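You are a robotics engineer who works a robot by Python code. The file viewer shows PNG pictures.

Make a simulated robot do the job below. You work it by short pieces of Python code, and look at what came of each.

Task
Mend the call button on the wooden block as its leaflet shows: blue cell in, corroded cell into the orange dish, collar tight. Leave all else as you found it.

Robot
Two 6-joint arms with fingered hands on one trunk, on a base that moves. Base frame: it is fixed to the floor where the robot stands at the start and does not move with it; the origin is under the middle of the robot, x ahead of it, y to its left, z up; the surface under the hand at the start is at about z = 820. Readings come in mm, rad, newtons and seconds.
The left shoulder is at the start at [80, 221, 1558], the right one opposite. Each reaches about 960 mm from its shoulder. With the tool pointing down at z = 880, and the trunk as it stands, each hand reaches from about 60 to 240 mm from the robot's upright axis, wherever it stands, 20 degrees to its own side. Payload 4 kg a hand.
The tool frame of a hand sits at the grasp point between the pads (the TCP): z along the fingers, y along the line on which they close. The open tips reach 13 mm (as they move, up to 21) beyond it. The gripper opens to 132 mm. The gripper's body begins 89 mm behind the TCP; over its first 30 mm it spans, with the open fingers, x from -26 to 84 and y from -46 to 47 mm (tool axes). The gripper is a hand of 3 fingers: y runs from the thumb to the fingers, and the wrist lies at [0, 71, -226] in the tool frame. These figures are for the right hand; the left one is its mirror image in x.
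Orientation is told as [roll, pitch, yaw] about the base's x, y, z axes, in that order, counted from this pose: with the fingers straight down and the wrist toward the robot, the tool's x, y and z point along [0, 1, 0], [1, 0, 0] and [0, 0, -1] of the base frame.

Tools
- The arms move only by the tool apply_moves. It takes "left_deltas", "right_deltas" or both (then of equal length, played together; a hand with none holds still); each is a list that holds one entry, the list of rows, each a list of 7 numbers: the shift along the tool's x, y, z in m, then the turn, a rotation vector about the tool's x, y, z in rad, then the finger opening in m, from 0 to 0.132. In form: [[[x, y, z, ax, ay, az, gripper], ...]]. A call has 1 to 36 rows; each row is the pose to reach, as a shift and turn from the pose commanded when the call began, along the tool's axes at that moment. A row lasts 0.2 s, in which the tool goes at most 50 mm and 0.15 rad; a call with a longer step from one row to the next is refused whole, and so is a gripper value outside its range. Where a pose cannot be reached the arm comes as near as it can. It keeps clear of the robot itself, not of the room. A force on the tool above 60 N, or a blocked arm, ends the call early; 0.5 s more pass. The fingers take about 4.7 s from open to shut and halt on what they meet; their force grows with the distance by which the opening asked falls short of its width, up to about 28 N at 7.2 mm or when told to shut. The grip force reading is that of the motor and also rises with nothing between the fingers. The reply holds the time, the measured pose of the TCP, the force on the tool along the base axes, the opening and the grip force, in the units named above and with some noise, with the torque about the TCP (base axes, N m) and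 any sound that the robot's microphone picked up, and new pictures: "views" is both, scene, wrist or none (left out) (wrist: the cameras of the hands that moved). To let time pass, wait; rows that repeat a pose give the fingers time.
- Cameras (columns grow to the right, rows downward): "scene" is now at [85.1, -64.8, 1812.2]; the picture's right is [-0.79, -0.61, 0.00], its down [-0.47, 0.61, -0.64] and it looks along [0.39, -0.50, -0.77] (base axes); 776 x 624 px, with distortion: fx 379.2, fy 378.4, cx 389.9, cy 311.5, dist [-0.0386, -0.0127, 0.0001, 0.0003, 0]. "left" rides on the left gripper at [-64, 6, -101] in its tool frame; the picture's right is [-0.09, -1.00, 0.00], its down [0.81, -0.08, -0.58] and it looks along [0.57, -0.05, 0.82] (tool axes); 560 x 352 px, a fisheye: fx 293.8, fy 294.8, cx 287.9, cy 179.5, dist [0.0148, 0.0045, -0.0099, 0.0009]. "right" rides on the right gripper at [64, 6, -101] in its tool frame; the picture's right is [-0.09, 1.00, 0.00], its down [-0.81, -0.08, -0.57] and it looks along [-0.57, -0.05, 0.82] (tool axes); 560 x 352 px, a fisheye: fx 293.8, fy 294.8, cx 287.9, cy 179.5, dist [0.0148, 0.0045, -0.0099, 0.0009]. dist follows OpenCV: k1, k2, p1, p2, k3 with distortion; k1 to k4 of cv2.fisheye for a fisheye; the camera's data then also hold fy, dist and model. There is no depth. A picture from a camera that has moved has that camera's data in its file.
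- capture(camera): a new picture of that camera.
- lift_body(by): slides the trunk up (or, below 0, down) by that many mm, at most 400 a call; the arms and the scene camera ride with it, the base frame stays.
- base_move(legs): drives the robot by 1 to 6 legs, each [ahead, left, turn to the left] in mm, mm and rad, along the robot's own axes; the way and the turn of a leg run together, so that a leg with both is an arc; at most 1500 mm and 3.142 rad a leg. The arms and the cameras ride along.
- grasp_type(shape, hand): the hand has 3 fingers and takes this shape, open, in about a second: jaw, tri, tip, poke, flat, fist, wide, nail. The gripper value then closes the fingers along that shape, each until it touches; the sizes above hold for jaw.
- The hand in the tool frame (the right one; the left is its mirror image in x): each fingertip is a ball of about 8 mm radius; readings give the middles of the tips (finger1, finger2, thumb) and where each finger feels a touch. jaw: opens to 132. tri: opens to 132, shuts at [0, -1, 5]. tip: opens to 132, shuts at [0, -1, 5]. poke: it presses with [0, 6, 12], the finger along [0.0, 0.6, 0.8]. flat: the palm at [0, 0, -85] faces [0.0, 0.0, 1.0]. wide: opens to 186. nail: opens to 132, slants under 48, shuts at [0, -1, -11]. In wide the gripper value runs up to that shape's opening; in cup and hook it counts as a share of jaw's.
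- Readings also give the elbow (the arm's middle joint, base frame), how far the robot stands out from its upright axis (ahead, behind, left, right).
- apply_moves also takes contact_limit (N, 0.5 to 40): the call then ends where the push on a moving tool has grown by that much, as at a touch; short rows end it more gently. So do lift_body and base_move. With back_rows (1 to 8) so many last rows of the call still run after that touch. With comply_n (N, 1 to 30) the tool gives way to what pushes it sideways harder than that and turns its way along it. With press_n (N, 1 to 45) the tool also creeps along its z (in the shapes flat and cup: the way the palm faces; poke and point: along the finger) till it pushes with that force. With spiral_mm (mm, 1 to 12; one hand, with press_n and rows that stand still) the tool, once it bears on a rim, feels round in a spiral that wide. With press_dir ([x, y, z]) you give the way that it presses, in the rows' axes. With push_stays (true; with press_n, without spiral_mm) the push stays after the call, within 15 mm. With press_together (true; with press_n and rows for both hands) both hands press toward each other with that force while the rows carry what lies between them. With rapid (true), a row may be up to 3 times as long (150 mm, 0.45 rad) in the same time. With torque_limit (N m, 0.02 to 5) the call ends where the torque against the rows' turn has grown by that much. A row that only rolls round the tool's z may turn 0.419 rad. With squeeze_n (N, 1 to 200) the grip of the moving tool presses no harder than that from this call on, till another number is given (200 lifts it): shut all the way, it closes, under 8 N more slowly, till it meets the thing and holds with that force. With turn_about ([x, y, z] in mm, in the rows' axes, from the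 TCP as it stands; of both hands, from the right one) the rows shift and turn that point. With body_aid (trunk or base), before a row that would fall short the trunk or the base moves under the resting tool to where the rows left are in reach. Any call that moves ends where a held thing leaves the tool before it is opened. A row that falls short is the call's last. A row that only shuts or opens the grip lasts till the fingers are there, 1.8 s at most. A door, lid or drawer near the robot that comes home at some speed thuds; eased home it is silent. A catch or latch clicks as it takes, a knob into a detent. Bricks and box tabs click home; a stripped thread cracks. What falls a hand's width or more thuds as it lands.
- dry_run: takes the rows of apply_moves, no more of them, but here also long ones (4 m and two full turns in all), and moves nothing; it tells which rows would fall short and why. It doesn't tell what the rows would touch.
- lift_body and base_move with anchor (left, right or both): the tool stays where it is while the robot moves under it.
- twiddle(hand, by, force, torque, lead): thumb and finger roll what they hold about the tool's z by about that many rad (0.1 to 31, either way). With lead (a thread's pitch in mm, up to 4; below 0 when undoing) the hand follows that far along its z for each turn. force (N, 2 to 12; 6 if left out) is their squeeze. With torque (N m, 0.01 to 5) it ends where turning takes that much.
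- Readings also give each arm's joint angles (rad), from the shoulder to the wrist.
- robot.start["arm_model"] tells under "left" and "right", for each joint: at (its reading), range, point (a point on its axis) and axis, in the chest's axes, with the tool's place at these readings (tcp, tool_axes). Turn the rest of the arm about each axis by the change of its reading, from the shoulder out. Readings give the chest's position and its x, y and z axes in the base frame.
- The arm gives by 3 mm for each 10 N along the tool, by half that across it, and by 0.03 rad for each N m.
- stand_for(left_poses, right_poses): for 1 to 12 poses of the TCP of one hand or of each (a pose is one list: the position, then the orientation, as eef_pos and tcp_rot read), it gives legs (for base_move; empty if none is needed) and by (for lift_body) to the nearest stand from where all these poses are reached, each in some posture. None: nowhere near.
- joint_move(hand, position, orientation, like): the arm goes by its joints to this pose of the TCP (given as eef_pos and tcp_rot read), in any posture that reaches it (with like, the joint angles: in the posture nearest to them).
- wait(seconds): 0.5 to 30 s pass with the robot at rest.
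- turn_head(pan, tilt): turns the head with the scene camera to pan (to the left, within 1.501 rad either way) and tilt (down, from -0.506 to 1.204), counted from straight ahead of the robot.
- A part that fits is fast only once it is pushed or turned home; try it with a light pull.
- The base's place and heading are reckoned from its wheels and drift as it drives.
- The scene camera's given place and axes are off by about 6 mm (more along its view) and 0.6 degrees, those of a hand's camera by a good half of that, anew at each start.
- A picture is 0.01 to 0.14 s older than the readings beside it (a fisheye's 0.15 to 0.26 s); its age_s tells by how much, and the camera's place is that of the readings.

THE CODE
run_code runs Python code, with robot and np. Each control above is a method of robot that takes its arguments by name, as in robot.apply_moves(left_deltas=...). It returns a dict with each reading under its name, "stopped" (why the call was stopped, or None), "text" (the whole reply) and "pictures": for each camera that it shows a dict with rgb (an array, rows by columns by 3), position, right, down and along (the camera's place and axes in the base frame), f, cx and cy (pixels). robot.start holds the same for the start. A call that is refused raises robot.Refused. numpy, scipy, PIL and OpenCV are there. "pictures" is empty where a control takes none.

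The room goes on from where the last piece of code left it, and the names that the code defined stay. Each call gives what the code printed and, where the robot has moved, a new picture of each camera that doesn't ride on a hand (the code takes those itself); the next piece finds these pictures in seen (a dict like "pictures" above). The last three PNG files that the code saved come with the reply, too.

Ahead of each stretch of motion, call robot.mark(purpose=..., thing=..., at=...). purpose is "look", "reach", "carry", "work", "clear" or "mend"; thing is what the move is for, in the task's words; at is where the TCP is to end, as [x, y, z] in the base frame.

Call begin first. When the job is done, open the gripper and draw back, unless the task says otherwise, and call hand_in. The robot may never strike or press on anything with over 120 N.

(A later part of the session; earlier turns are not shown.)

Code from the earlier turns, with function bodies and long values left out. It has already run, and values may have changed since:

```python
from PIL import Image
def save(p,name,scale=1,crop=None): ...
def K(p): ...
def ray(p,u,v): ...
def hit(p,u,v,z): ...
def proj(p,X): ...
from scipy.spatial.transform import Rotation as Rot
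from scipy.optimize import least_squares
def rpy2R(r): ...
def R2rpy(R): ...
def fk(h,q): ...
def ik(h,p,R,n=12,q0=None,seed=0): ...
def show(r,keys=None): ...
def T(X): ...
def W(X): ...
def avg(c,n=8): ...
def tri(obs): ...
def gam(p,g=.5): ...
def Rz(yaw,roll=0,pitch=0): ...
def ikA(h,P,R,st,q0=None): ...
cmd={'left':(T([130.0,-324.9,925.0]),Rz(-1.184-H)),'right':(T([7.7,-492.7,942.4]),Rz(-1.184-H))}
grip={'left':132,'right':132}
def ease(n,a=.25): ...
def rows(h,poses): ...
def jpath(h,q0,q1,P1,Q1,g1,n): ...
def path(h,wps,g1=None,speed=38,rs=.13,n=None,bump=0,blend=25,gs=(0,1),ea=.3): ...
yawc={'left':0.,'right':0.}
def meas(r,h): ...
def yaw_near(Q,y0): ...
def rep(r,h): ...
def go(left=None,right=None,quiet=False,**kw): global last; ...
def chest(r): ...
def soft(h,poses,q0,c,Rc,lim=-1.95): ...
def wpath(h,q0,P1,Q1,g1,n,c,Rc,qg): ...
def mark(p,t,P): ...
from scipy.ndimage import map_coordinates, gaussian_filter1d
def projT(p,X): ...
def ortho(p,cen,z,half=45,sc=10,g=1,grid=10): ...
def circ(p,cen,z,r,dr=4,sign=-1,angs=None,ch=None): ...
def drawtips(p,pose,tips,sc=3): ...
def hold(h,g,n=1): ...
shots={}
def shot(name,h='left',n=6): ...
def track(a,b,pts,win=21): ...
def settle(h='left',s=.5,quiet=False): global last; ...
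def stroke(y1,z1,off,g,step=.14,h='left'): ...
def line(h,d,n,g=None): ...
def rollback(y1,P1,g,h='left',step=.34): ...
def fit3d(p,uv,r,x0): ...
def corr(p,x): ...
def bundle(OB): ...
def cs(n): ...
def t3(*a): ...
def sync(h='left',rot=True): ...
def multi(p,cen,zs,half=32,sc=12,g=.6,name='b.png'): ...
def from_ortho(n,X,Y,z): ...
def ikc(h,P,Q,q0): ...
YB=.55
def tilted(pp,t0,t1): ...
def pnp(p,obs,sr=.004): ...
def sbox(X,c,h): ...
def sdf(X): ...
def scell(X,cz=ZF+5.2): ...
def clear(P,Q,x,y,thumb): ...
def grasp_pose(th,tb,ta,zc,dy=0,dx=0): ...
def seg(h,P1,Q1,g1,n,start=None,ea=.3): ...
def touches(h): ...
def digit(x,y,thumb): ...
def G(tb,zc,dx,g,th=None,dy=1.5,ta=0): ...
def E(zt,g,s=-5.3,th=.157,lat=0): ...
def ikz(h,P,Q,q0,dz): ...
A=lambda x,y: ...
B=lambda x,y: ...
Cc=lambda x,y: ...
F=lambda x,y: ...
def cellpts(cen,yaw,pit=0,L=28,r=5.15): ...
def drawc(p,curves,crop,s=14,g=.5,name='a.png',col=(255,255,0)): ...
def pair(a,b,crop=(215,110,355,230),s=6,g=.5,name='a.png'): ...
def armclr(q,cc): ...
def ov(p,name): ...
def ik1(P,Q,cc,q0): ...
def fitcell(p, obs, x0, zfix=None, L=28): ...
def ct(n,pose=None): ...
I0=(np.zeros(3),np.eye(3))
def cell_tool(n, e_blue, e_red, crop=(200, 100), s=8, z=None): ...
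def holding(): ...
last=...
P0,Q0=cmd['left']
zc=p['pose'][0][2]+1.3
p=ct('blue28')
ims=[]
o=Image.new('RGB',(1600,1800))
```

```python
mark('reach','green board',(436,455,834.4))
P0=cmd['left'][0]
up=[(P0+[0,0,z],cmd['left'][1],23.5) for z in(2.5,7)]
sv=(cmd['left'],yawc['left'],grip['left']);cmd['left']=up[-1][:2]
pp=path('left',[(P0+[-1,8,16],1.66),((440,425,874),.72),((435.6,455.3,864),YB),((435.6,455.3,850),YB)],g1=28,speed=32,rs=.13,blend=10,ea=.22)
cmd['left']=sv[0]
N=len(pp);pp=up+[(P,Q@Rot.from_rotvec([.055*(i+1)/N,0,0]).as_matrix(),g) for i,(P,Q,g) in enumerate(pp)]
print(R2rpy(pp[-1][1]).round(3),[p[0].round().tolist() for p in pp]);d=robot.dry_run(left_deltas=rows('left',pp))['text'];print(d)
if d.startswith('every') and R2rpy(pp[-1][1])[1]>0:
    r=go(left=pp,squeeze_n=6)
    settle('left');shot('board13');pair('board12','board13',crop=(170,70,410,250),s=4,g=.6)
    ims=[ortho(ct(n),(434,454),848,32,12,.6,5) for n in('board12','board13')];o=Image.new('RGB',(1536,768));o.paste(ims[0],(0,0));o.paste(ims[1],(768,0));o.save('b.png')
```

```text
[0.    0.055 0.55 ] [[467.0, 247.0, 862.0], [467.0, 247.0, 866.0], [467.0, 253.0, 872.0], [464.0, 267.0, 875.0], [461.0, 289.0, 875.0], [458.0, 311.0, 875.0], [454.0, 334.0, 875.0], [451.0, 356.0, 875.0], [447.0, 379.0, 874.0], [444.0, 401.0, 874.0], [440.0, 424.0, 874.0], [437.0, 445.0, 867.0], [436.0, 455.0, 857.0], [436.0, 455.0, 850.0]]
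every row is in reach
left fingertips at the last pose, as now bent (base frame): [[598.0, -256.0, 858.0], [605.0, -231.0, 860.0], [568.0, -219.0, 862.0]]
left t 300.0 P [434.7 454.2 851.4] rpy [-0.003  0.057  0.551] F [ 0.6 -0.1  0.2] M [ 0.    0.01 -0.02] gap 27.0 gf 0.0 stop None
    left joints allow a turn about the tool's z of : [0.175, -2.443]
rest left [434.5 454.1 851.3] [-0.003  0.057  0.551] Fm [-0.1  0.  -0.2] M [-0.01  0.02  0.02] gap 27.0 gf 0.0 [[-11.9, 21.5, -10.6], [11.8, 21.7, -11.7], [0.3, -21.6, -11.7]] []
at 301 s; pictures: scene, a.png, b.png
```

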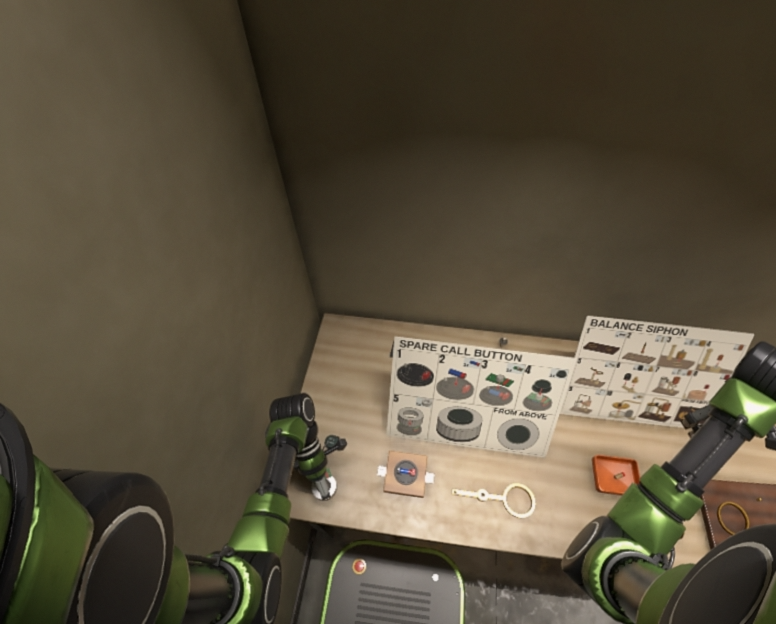

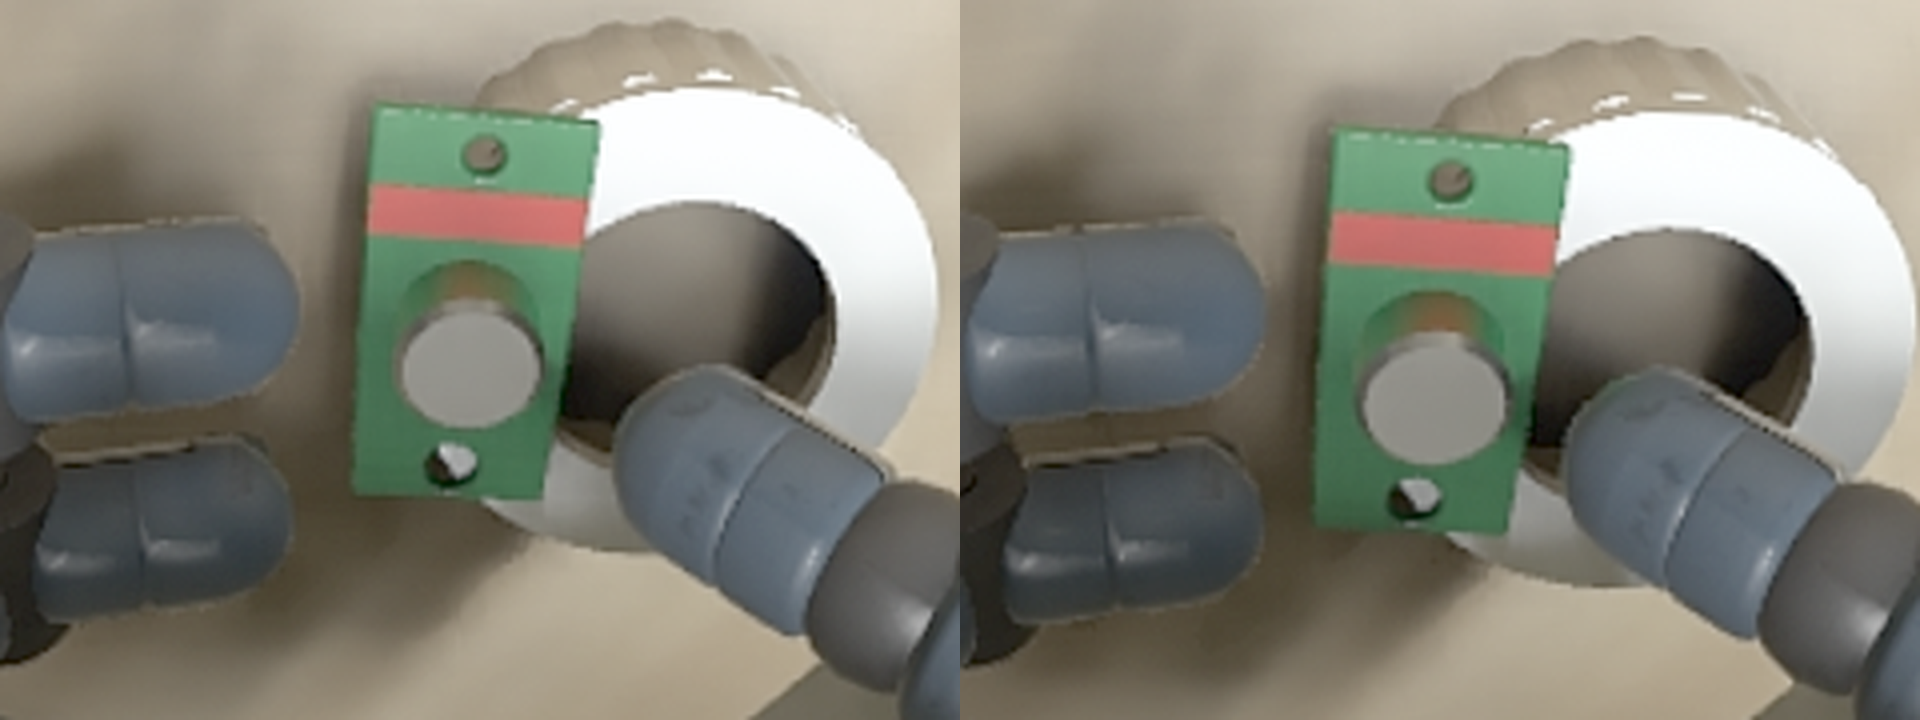

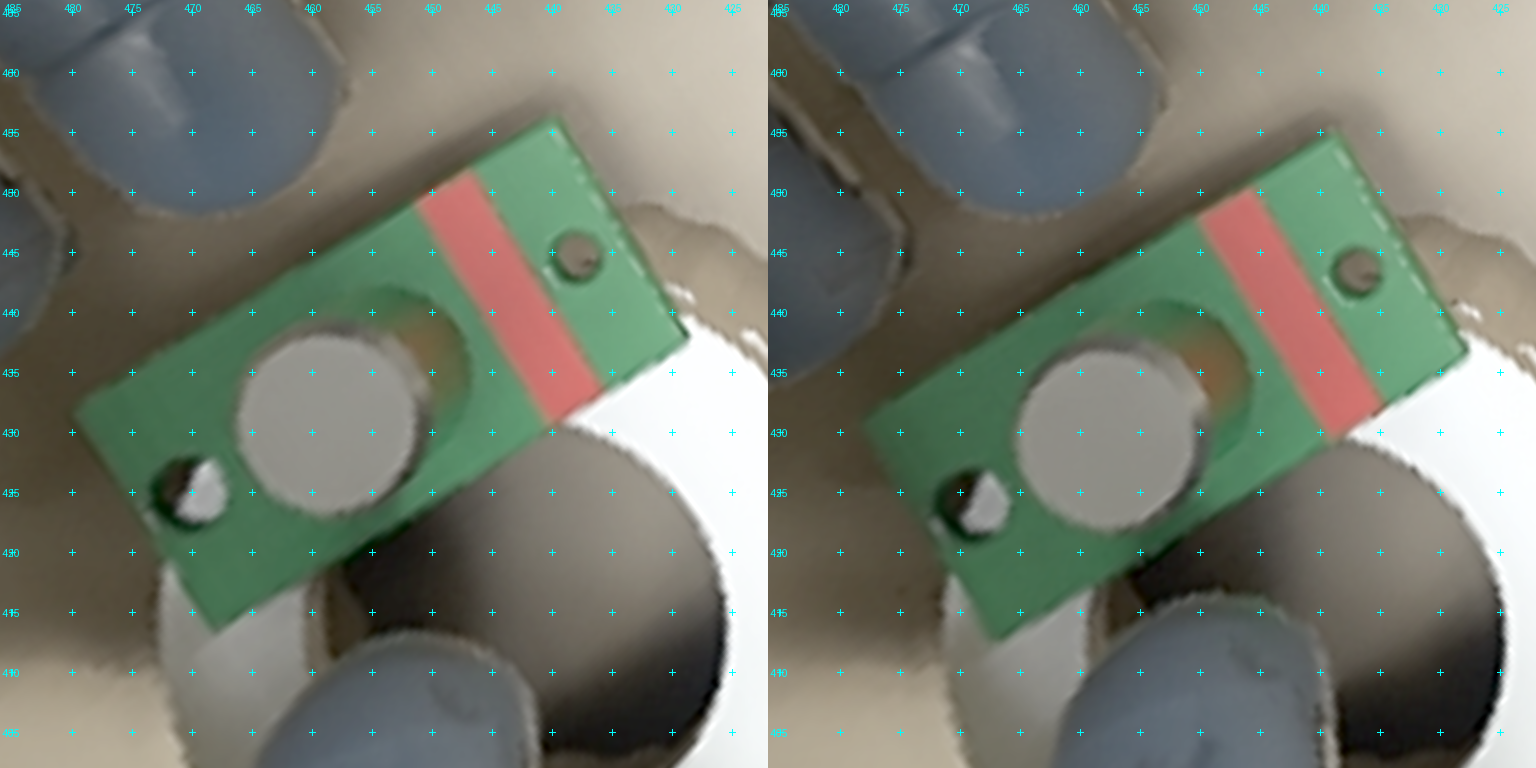

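```python
P0=cmd['left'][0];Pm=meas(last,'left')[0];tg=np.array([434.3,453.3,834.0])
off=P0-Pm;print(off)
r=go(left=seg('left',tg+off*[1,1,.5],Rz(YB-.005),31,6),contact_limit=2.5)
settle('left');shot('board14');pair('board7','board14',crop=(170,70,410,250),s=4,g=.6)
```

```text
[ 1.086  1.158 -1.3  ]
left t 302.2 P [434.4 454.5 831.9] rpy [0.003 0.006 0.545] F [ 0.1 -0.   0.5] M [ 0.01 -0.01 -0.05] gap 30.3 gf 0.1 stop None
    left joints allow a turn about the tool's z of : [3.491, -2.269]
rest left [436.4 453.3 834.3] [0.003 0.006 0.545] Fm [0.3 0.3 0.1] M [-0.01 -0.02 -0.02] gap 30.3 gf 0.0 [[-11.9, 22.8, -11.3], [11.7, 23.3, -11.0], [-0.8, -24.0, -12.8]] []
at 303 s; pictures: scene, a.png
```

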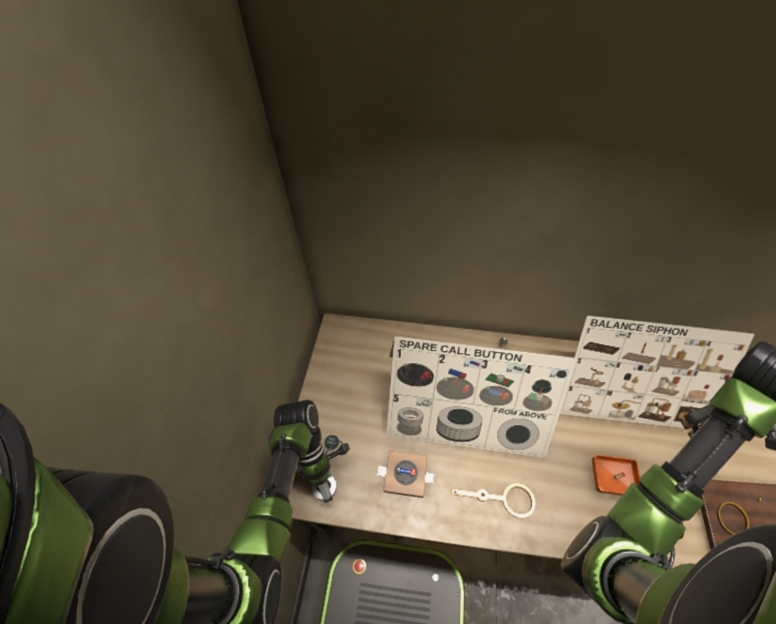

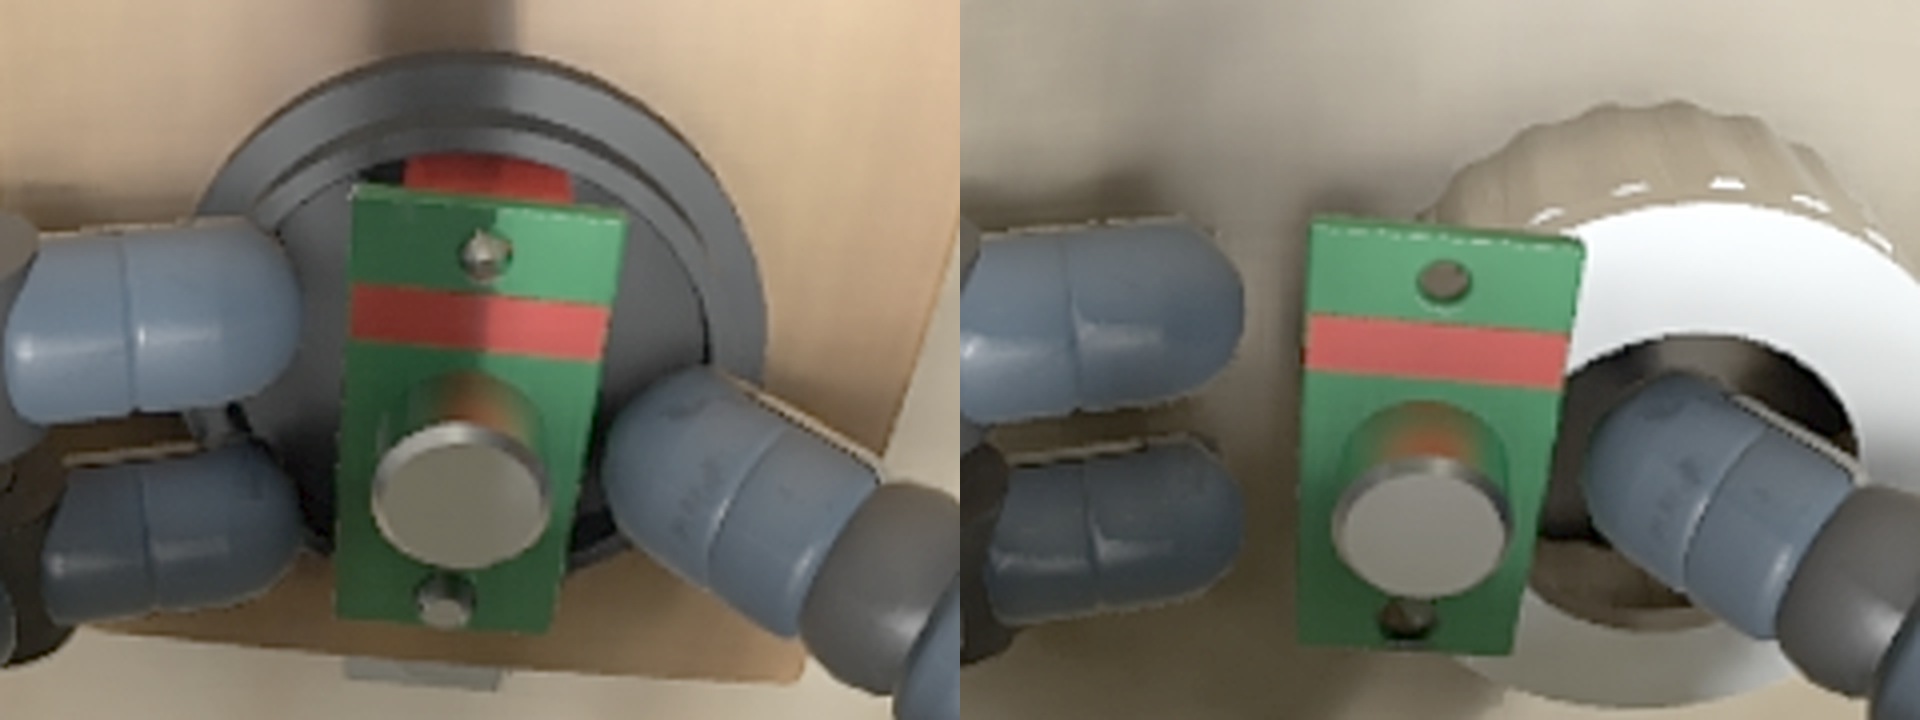

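```python
def board_fit(n,x0=(0,-1,-12,0,0,0),fixrot=None,v=False):
    p=ct(n,I0);im=p['rgb'].astype(float);G=(im[...,1]-.5*(im[...,0]+im[...,2]))/(im.sum(2)+30);RG=(im[...,0]-im[...,1])/(im.sum(2)+30)
    x=np.array(x0,float)
    E=[]
    for t in np.linspace(-21,-15.5,6):E+=[((t,BW,0),(0,1,0),'G',-1),((t,-BW,0),(0,-1,0),'G',-1)]
    for t in np.linspace(-7,21,16):E+=[((t,BW,0),(0,1,0),'G',-1),((t,-BW,0),(0,-1,0),'G',-1)]
    for t in np.linspace(-9,9,12):E+=[((BL,t,0),(1,0,0),'G',-1),((-BL,t,BT),(-1,0,0),'G',-1),((S0_,t,0),(1,0,0),'R',1),((S1_,t,0),(1,0,0),'R',-1)]
    X=np.array([e[0] for e in E],float);Nn=np.array([e[1] for e in E],float)
    def tr(x,X): return X@Rot.from_rotvec(x[3:] if fixrot is None else [*fixrot,x[5]]).as_matrix().T+x[:3]
    for rad in(10,5,3,2.5):
        uv=projT(p,tr(x,X));tg=projT(p,tr(x,X+np.cross(Nn,[0,0,1])))-uv;nn=np.c_[tg[:,1],-tg[:,0]];nn*=np.sign((nn*(projT(p,tr(x,X+Nn))-uv)).sum(1))[:,None];nn/=np.linalg.norm(nn,axis=1)[:,None]
        ss=np.arange(-rad-2,rad+2.01,.1);pts=[]
        for e,u,d in zip(E,uv,nn):
            q=u+ss[:,None]*d;gr=gaussian_filter1d(map_coordinates(G if e[2]=='G' else RG,[q[:,1],q[:,0]],order=1),6,order=1,mode='nearest')*e[3];gr[:20]=gr[-20:]=-9;pts.append(q[np.argmax(gr)])
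        pts=np.array(pts);s=least_squares(lambda x:((projT(p,tr(x,X))-pts)*nn).sum(1),x,loss='cauchy',f_scale=.4);x=s.x
    if v:print(s.fun[44:].reshape(-1,4).mean(0).round(2),np.median(s.fun[:44].reshape(-1,2),0).round(2))
    return x.round(3)
BW,BL,BT,S0_,S1_=10.75,22.7,2.5,-14.2,-9.4
for n in['board7','board8','board9','board11','board14']:print(n,board_fit(n,v=True),board_fit(n,fixrot=(0,0),v=True))
```

```text
[-0.38  1.37  1.56 -0.02] [-0.11 -0.15]
[-0.07  1.28  1.45 -0.11] [-0.33 -0.48]
board7 [ -2.559  -0.532 -14.791   0.007  -0.014   0.01 ] [ -2.196  -0.539 -14.256  14.299  -0.      0.013]
[-0.08  1.4   1.67 -0.03] [-0.04  0.7 ]
[-0.13  0.78  1.84  0.03] [-0.17 -0.01]
board8 [ -2.453  -0.075 -16.185   0.038  -0.018  -0.001] [ -1.502  -0.129 -14.831   4.101   0.      0.016]
[-0.05  0.47  1.82  0.01] [-0.36  0.  ]
[ 0.03  0.51  1.73 -0.05] [-0.34 -0.02]
board9 [ -1.333   0.005 -14.471   0.023  -0.004   0.016] [ -1.259  -0.05  -14.34   -0.002   0.      0.017]
[-0.01  2.02  1.7  -0.  ] [ 0.01 -0.02]
[-0.04  0.97  1.96  0.09] [-0.21 -1.07]
board11 [ -2.529  -0.104 -16.14   -0.018  -0.025   0.001] [ -1.098  -0.15  -14.09   12.226   0.     -0.01 ]
[-0.03  1.7   1.75  0.01] [-0.05 -0.54]
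[ 0.23  1.55  1.66 -0.09] [-0.18 -0.83]
board14 [ -0.623  -0.508 -16.231   0.002  -0.015  -0.004] [ -0.17   -0.506 -15.597   0.024  -0.     -0.003]
at 303 s; pictures: none, as the robot has not moved
```

```python
r=go(left=hold('left',0,2),squeeze_n=6)
shot('board15',n=3);print(last['left_fingertips'],board_fit('board15'))
t=last.get('left_touch')
if t and all(x is not None for x in t):
    mark('carry','green board',(474.4,247.5,848))
    r=go(left=seg('left',cmd['left'][0]+[0,0,9],cmd['left'][1],0,4))
settle('left');shot('board16');pair('board15','board16',crop=(170,70,410,250),s=4,g=.6);print(board_fit('board16'))
```

```text
left t 304.0 P [436.3 453.3 834.3] rpy [0.003 0.006 0.545] F [ 0.7 -0.1  0.3] M [ 0.04 -0.03 -0.04] gap 18.2 gf 6.3 stop None
    left_mean force : [0.12, -0.06, 0.05]
    left_touch : [[-12.2, 11.7, -13.3], [10.4, 11.1, -13.0], [-0.6, -10.9, -13.3]]
    right_mean force : [0.09, 0.09, -0.07]
    left joints allow a turn about the tool's z of : [3.491, -2.269]
[[-11.7, 16.6, -10.7], [12.3, 17.1, -10.9], [-0.2, -18.2, -12.2]] [ -0.55    0.448 -17.051  -0.01   -0.019  -0.003]
left t 305.2 P [435.4 453.6 841.5] rpy [0.002 0.005 0.545] F [-0.3  0.6 -0.4] M [-0.02 -0.02 -0.02] gap 18.8 gf 5.8 stop None
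    left_touch : [[-11.4, 11.4, -12.8], [11.3, 10.8, -12.6], [-0.2, -11.4, -13.7]]
    left joints allow a turn about the tool's z of : [3.491, -2.269]
rest left [435.3 454.  841.9] [0.001 0.007 0.545] Fm [-0.3  0.   0.2] M [-0.03  0.01 -0.01] gap 18.8 gf 5.9 [[-11.7, 16.6, -10.7], [12.3, 17.1, -10.9], [-0.2, -18.2, -12.2]] [('left_touch', [[-11.9, 11.5, -12.8], [11.4, 10.8, -13.1], [-0.1, -11.3, -13.5]])]
[ -0.375   0.54  -16.997  -0.021  -0.016  -0.004]
at 306 s; pictures: scene, a.png
```

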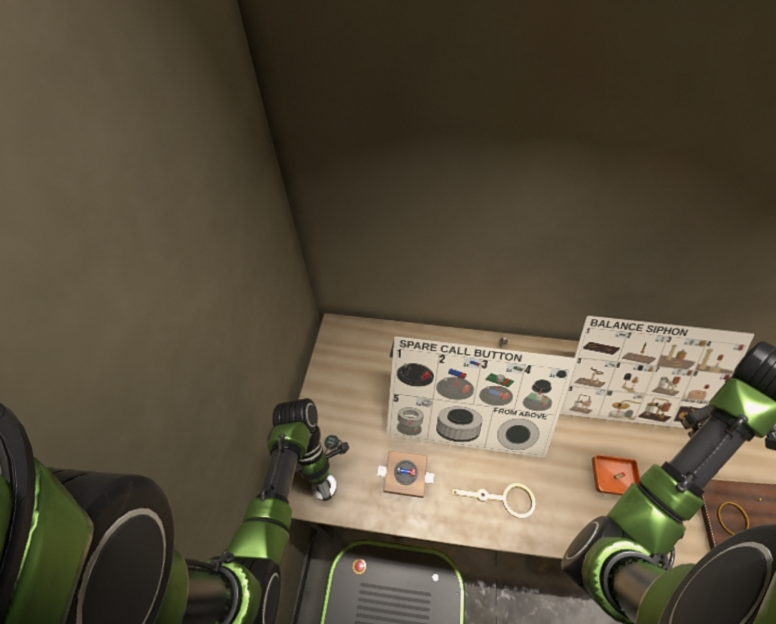

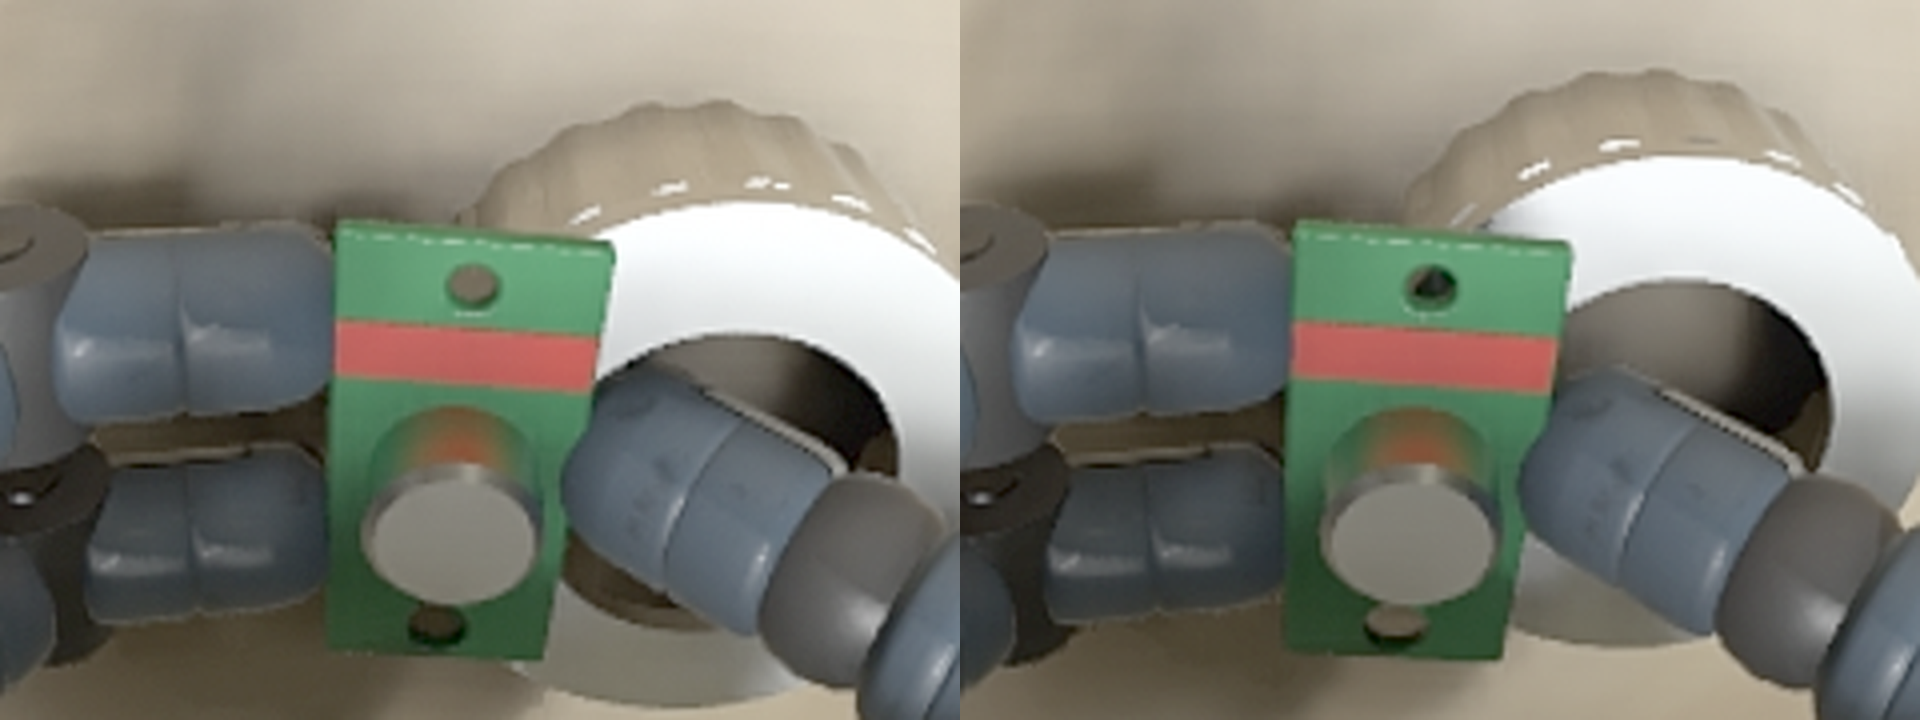

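```python
P0=cmd['left'][0]
pp=path('left',[(P0+[1,-4,14],YB-.02),((445,410,866),.45),((470,275,868),.03),((473.3,245.7,866),-.005),((473.3,245.7,858),-.005)],speed=28,rs=.1,blend=9,ea=.25)
print([p[0].round().tolist() for p in pp]);d=robot.dry_run(left_deltas=rows('left',pp))['text'];print(d)
if d.startswith('every'):
    r=go(left=pp)
    settle('left');shot('board17');pair('board9','board17',crop=(170,70,410,250),s=4,g=.6);print(board_fit('board17'))
    p=ct('board17');zb=p['pose'][0][2]+15.3
    multi(p,(474,247.5),[zb,858.5,864.5,851],half=30,sc=13,g=.5)
```

```text
[[436.0, 453.0, 849.0], [438.0, 442.0, 858.0], [443.0, 418.0, 864.0], [448.0, 392.0, 866.0], [453.0, 365.0, 867.0], [458.0, 339.0, 867.0], [463.0, 313.0, 867.0], [468.0, 286.0, 868.0], [472.0, 261.0, 867.0], [473.0, 247.0, 863.0], [473.0, 246.0, 858.0]]
every row is in reach
left fingertips at the last pose, as now bent (base frame): [[400.0, -366.0, 868.0], [423.0, -357.0, 868.0], [398.0, -329.0, 870.0]]
left t 308.5 P [472.8 244.4 856.2] rpy [-0.006 -0.001 -0.004] F [-0.3 -0.1  0.6] M [0.   0.   0.01] gap 18.8 gf 5.8 stop None
    left_touch : [[-12.1, 11.3, -13.2], [10.8, 10.9, -12.1], [0.4, -11.9, -12.8]]
    left joints allow a turn about the tool's z of : [3.665, -2.269]
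rest left [472.7 244.6 856.1] [-0.006 -0.001 -0.004] Fm [-0.  -0.3 -0.2] M [ 0.02 -0.01 -0.02] gap 18.8 gf 6.0 [[-11.7, 16.6, -10.7], [12.3, 17.1, -10.9], [-0.2, -18.2, -12.2]] [('left_touch', [[-12.0, 11.3, -13.1], [10.8, 10.9, -13.0], [0.4, -10.9, -12.5]])]
[  0.039   0.477 -16.336  -0.01   -0.007   0.001]
at 309 s; pictures: scene, a.png, b.png
```

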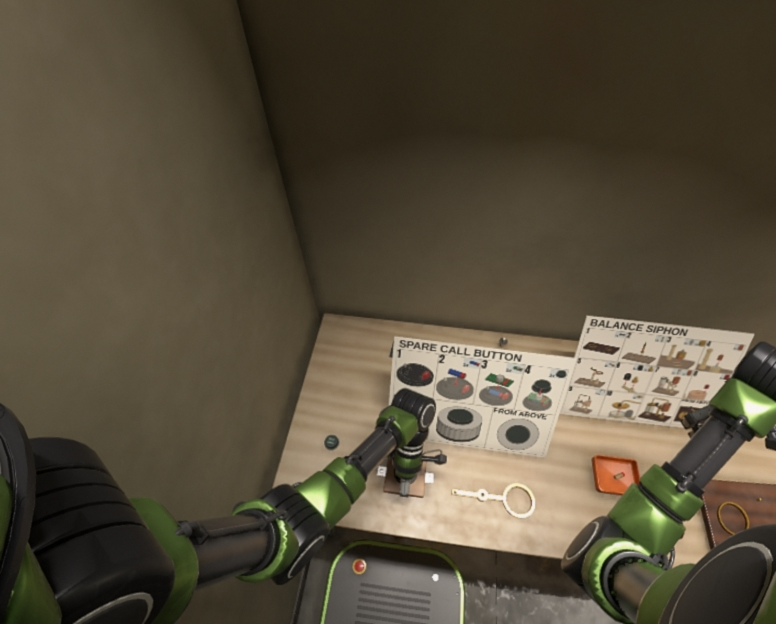

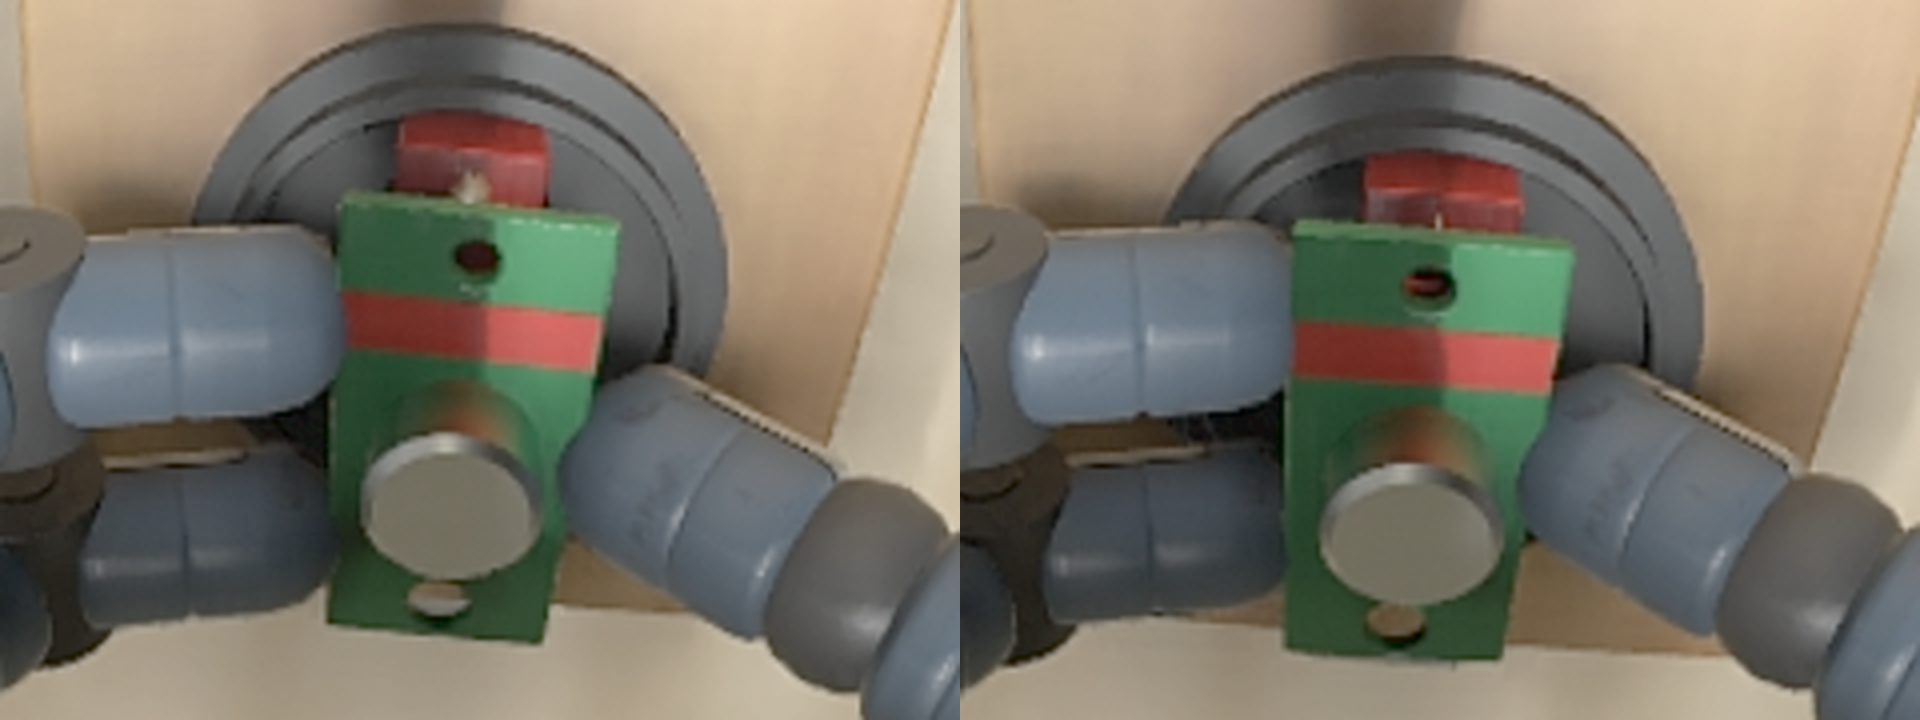

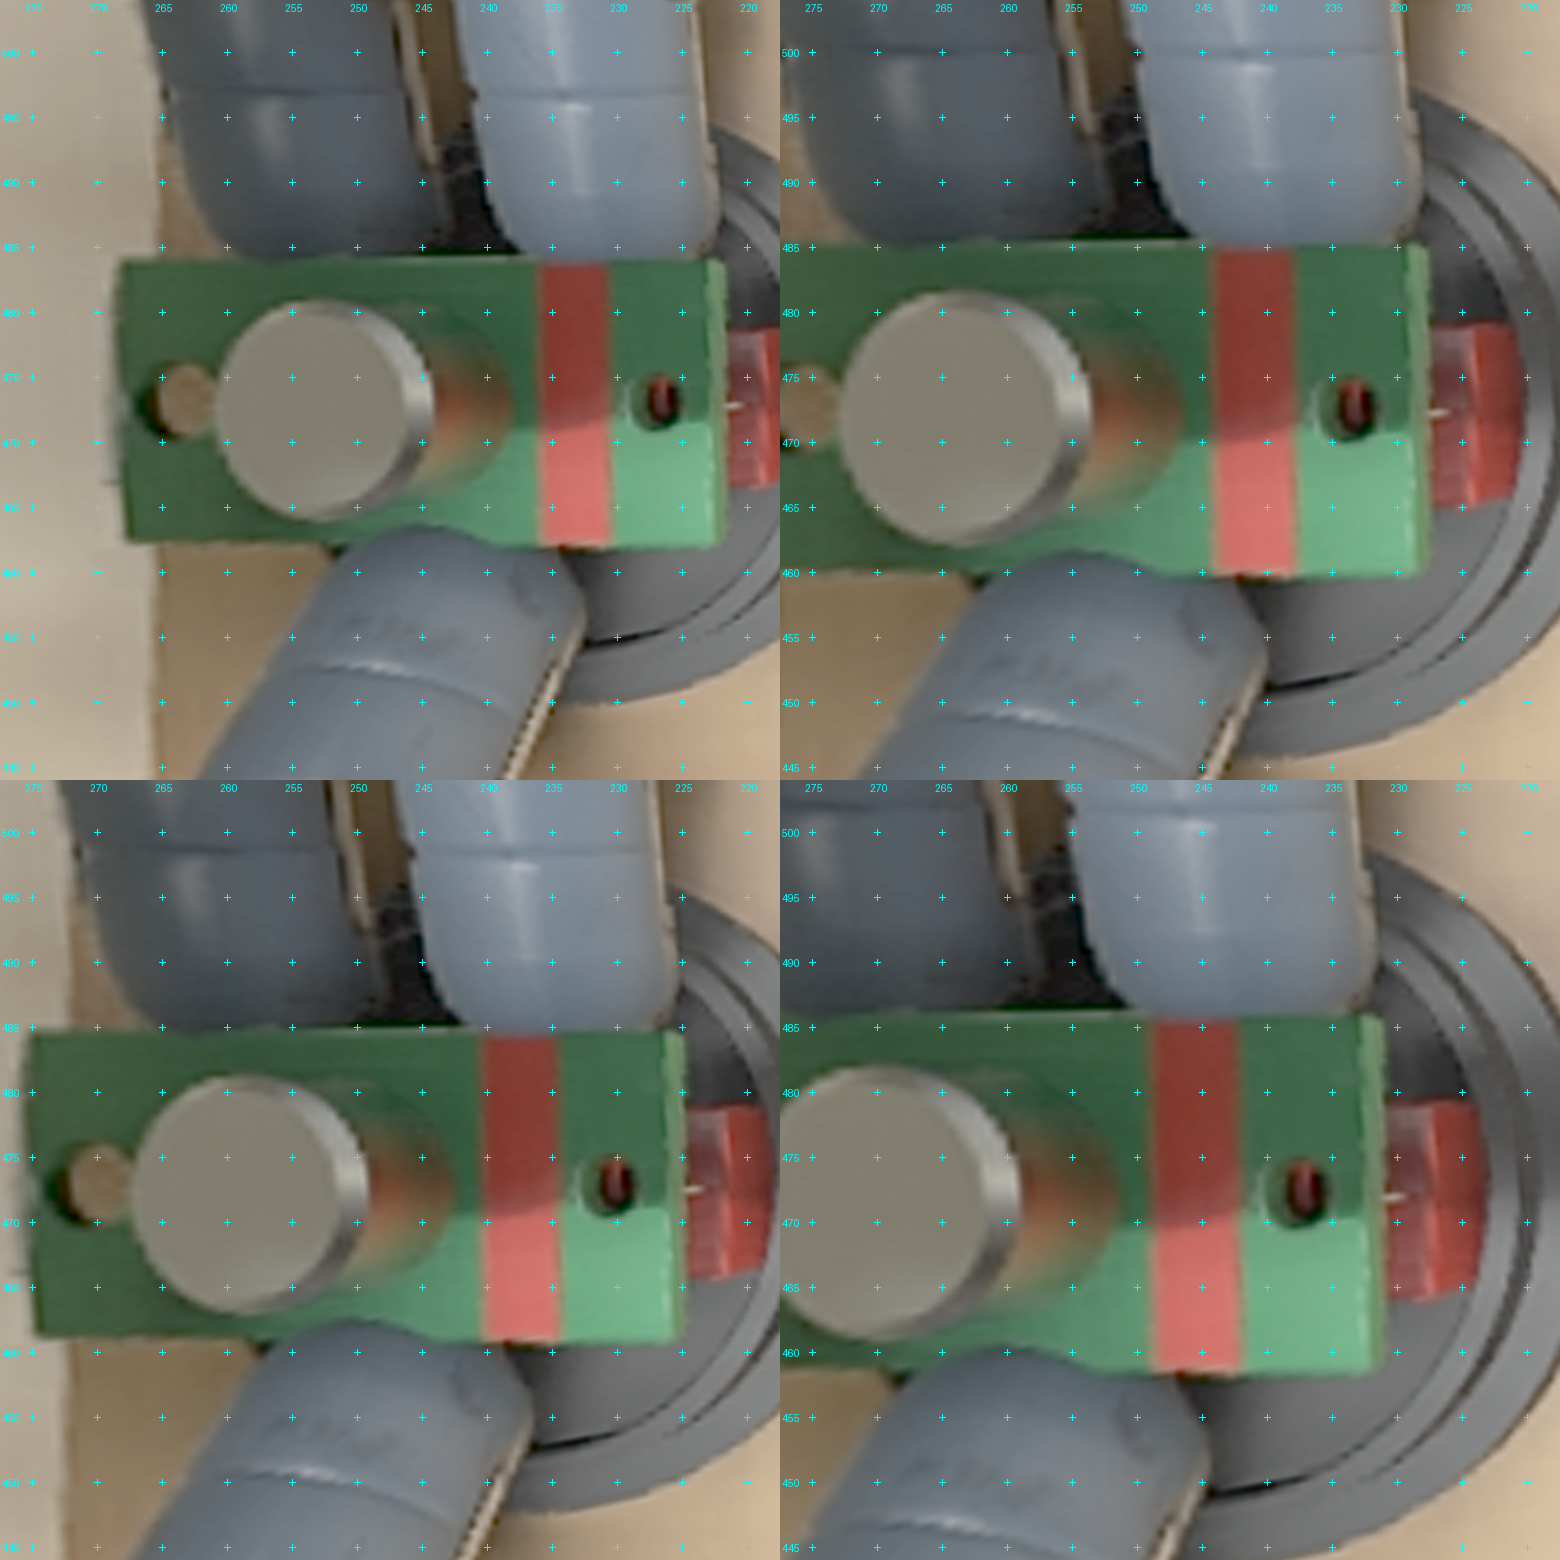

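```python
def base_fit(n,angs=np.linspace(-np.pi/2-1.15,-np.pi/2+.85,50),cen=(473,247)):
    p=ct(n);im=p['rgb'].astype(float)
    a=circ(p,cen,840,30,dr=3,sign=1,angs=angs)
    X=np.array([T(hit(p,u,v,840))[:2] for u,v in a[3]]);s=least_squares(lambda x:np.hypot(*(X-x).T)-30,a[0])
    return a[:3],s.x.round(2)
for n in['board7','board8','board9','board17']:
    b=board_fit(n,fixrot=(0,0));P,Q=shots[n]['pose'];print(n,base_fit(n),'board',(P+Q@b[:3]).round(2),b[5])
def blockyaw(n):
    p=ct(n);im=p['rgb'].astype(float);S=(im[...,0]-im[...,2])/(im.sum(2));out=[]
    for X0,sg in((473+45,-1),(473-45,1)):
        pts=[]
        for Y in np.linspace(208,236,15):
            xs=np.linspace(X0-8,X0+8,161);uv=projT(p,np.c_[xs,np.full(161,Y),np.full(161,840)]);gr=gaussian_filter1d(map_coordinates(S,[uv[:,1],uv[:,0]],order=1),5,order=1,mode='nearest')*sg;pts.append((Y,xs[np.argmax(gr)]))
        pts=np.array(pts);out.append(np.polyfit(pts[:,0]-222,pts[:,1],1).round(3))
    return out
for n in['board8','board9','board17']:print(n,blockyaw(n))
ims=[ortho(ct(n),(473,240),840,55,7,.6,10) for n in('board8','board17')];o=Image.new('RGB',(1540,770));o.paste(ims[0],(0,0));o.paste(ims[1],(770,0));o.save('b.png')
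```

```text
board7 ((array([474.44, 248.05]), np.float64(31.26), 0.04), array([474.22, 246.59])) board [474.63 244.95 863.26] 0.013
board8 ((array([473.77, 248.62]), np.float64(31.19), 0.07), array([473.56, 247.25])) board [474.28 246.08 863.54] 0.016
board9 ((array([473.77, 248.44]), np.float64(30.89), 0.05), array([473.61, 247.41])) board [473.28 245.79 876.34] 0.017
board17 ((array([472.07, 247.87]), np.float64(30.9), 0.06), array([471.92, 246.83])) board [473.15 244.97 872.03] -0.002
code122:9: RuntimeWarning: invalid value encountered in divide
  p=ct(n);im=p['rgb'].astype(float);S=(im[...,0]-im[...,2])/(im.sum(2));out=[]
board8 [array([  0.009, 524.14 ]), array([  0.009, 422.96 ])]
board9 [array([  0.008, 523.693]), array([  0.007, 423.407])]
board17 [array([  0.01 , 522.113]), array([  0.009, 421.633])]
at 309 s; pictures: b.png
```

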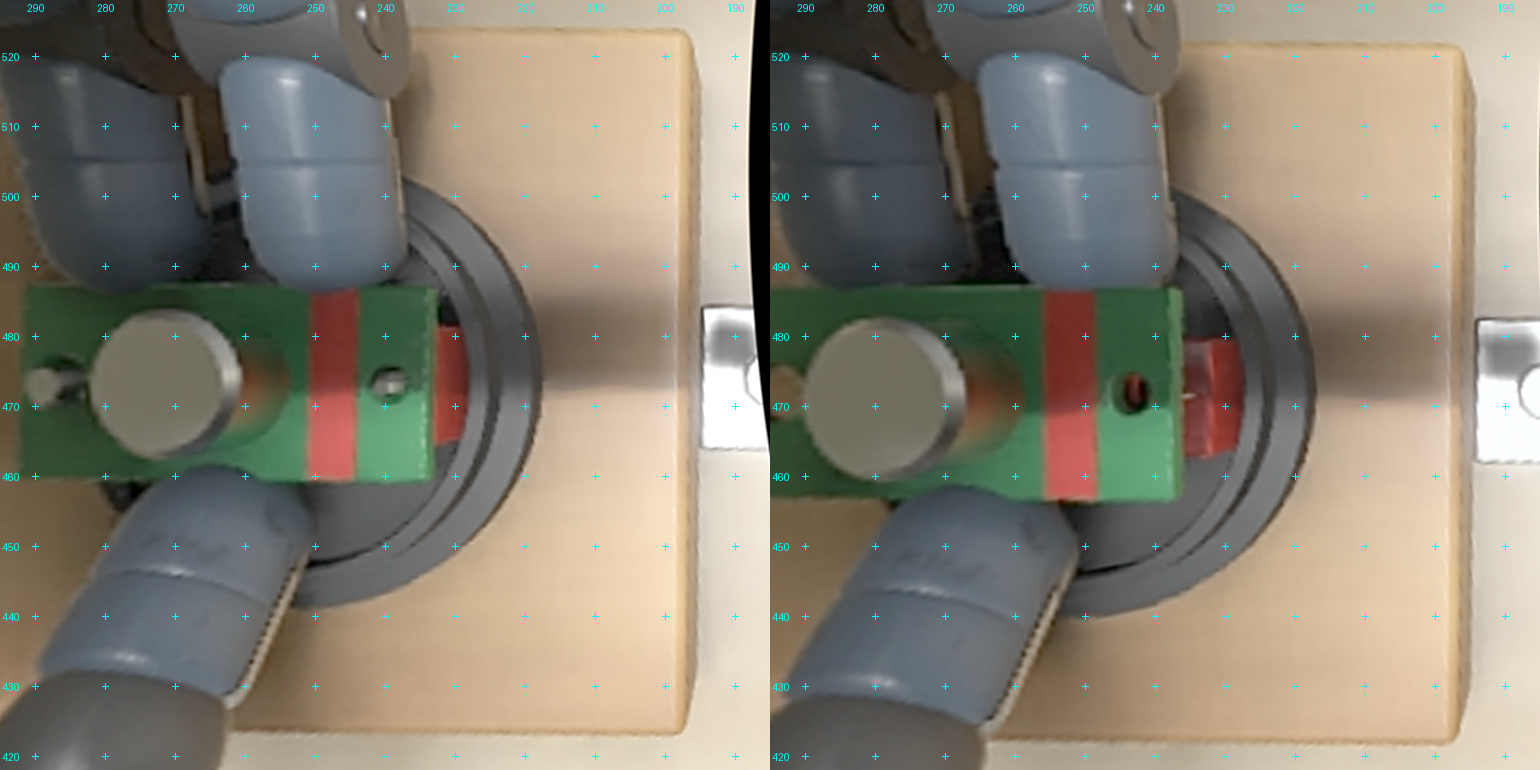

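```python
P0,Q0=cmd['left']
r=go(left=[(P0+[-.7,.5,-1],Q0,0),(P0+[-.8,.5,-2.3],Q0,0)]+[(P0+[-.8,.5,-2.3-1.1*i],Q0,0) for i in range(1,10)],contact_limit=1.8)
settle('left');touches('left');shot('board18');pair('board8','board18',crop=(170,70,410,250),s=4,g=.6)
for n in['board18']:
    b=board_fit(n,fixrot=(0,0));P,Q=shots[n]['pose'];print(n,base_fit(n),'board',(P+Q@b[:3]).round(2),board_fit(n))
```

```text
left t 311.9 P [472.4 244.7 847.9] rpy [-0.006 -0.001 -0.004] F [ 1.2 -1.1  0. ] M [0.02 0.01 0.  ] gap 14.2 gf 5.6 stop stopped in row 11 (left hand): the force on the tool changed by as much as was asked; the commanded pose now lies on the row's line, as far along as the tool got
    left_touch : [[-10.9, 7.4, -6.7], [14.0, 8.9, -3.9], None]
    left joints allow a turn about the tool's z of : [3.665, -2.269]
    stopped in row 11 (left hand) : the force on the tool changed by as much as was asked; the commanded pose now lies on the row's line, as far along as the tool got
rest left [473.  244.8 848.1] [-0.006 -0.001 -0.004] Fm [ 3.  -0.6  0.5] M [0.01 0.02 0.03] gap 11.3 gf 6.5 [[-12.0, 13.6, -11.0], [11.4, 14.2, -10.7], [-0.1, -12.2, -14.1]] [('left_touch', [[-11.4, 7.9, -6.7], [14.8, 8.3, -4.6], [4.3, -3.6, -14.1]])]
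tips [array([ 11.8, -14.7, 859.2]), array([ 12.5,   8.7, 858.7]), array([-13.9,  -2.7, 862.2])]
touch [array([  6.1, -14.1, 854.9]), array([  6.6,  12.1, 852.6]), array([ -5.3,   1.7, 862.2])]
board18 ((array([473.03, 247.96]), np.float64(30.74), 0.07), array([472.9, 247.1])) board [470.83 244.93 860.62] [  0.561  -2.471 -11.656  -0.191  -0.089  -0.029]
at 312 s; pictures: scene, a.png
```

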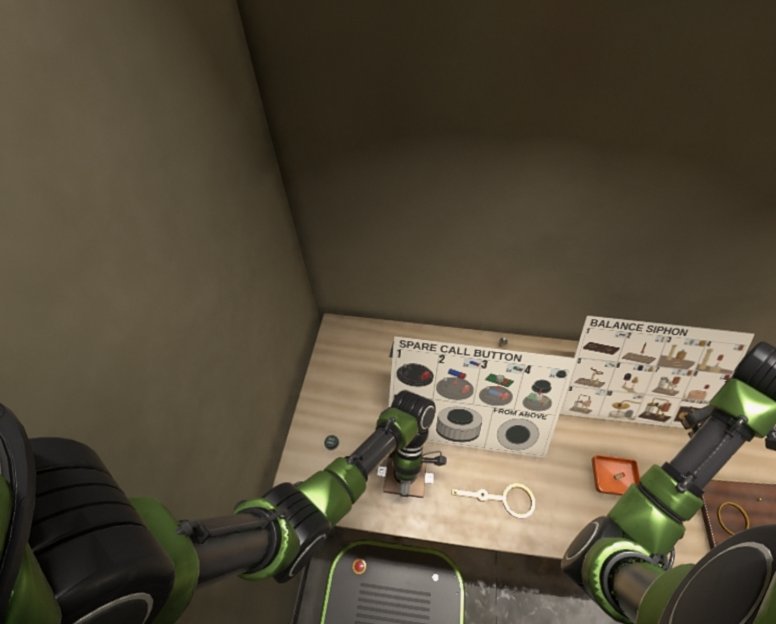

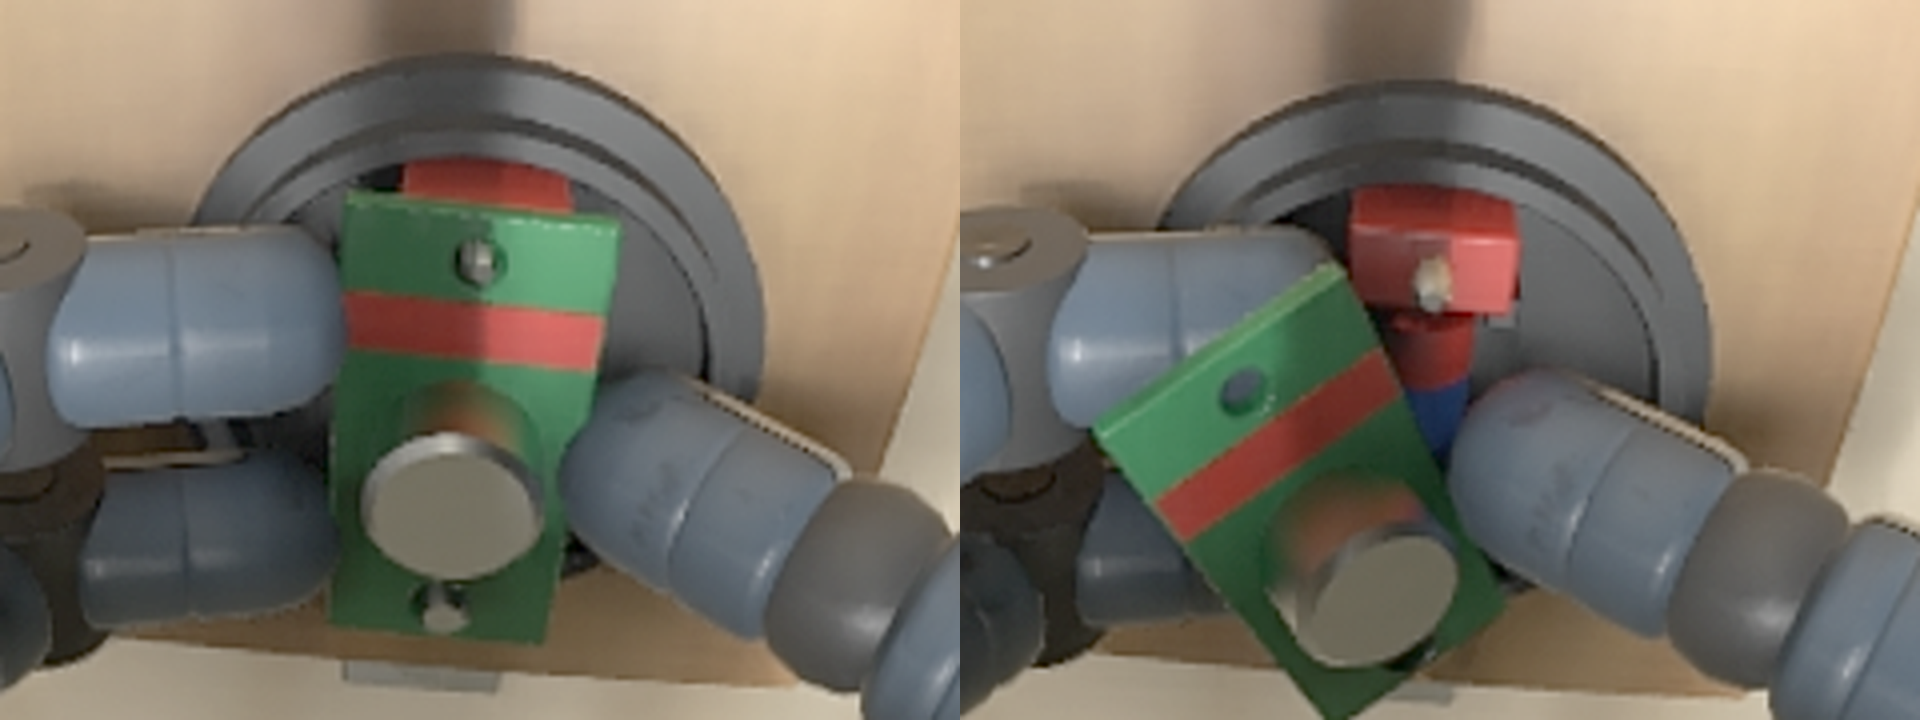

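```python
shot('board19',n=12);p=ct('board19')
save(gam(p,.5),'a.png',10,crop=(190,105,340,265))
pn=avg('scene',6);save(gam(pn,.7),'c.png',12,crop=(365,430,445,510))
```

```text
at 312 s; pictures: a.png, c.png
```

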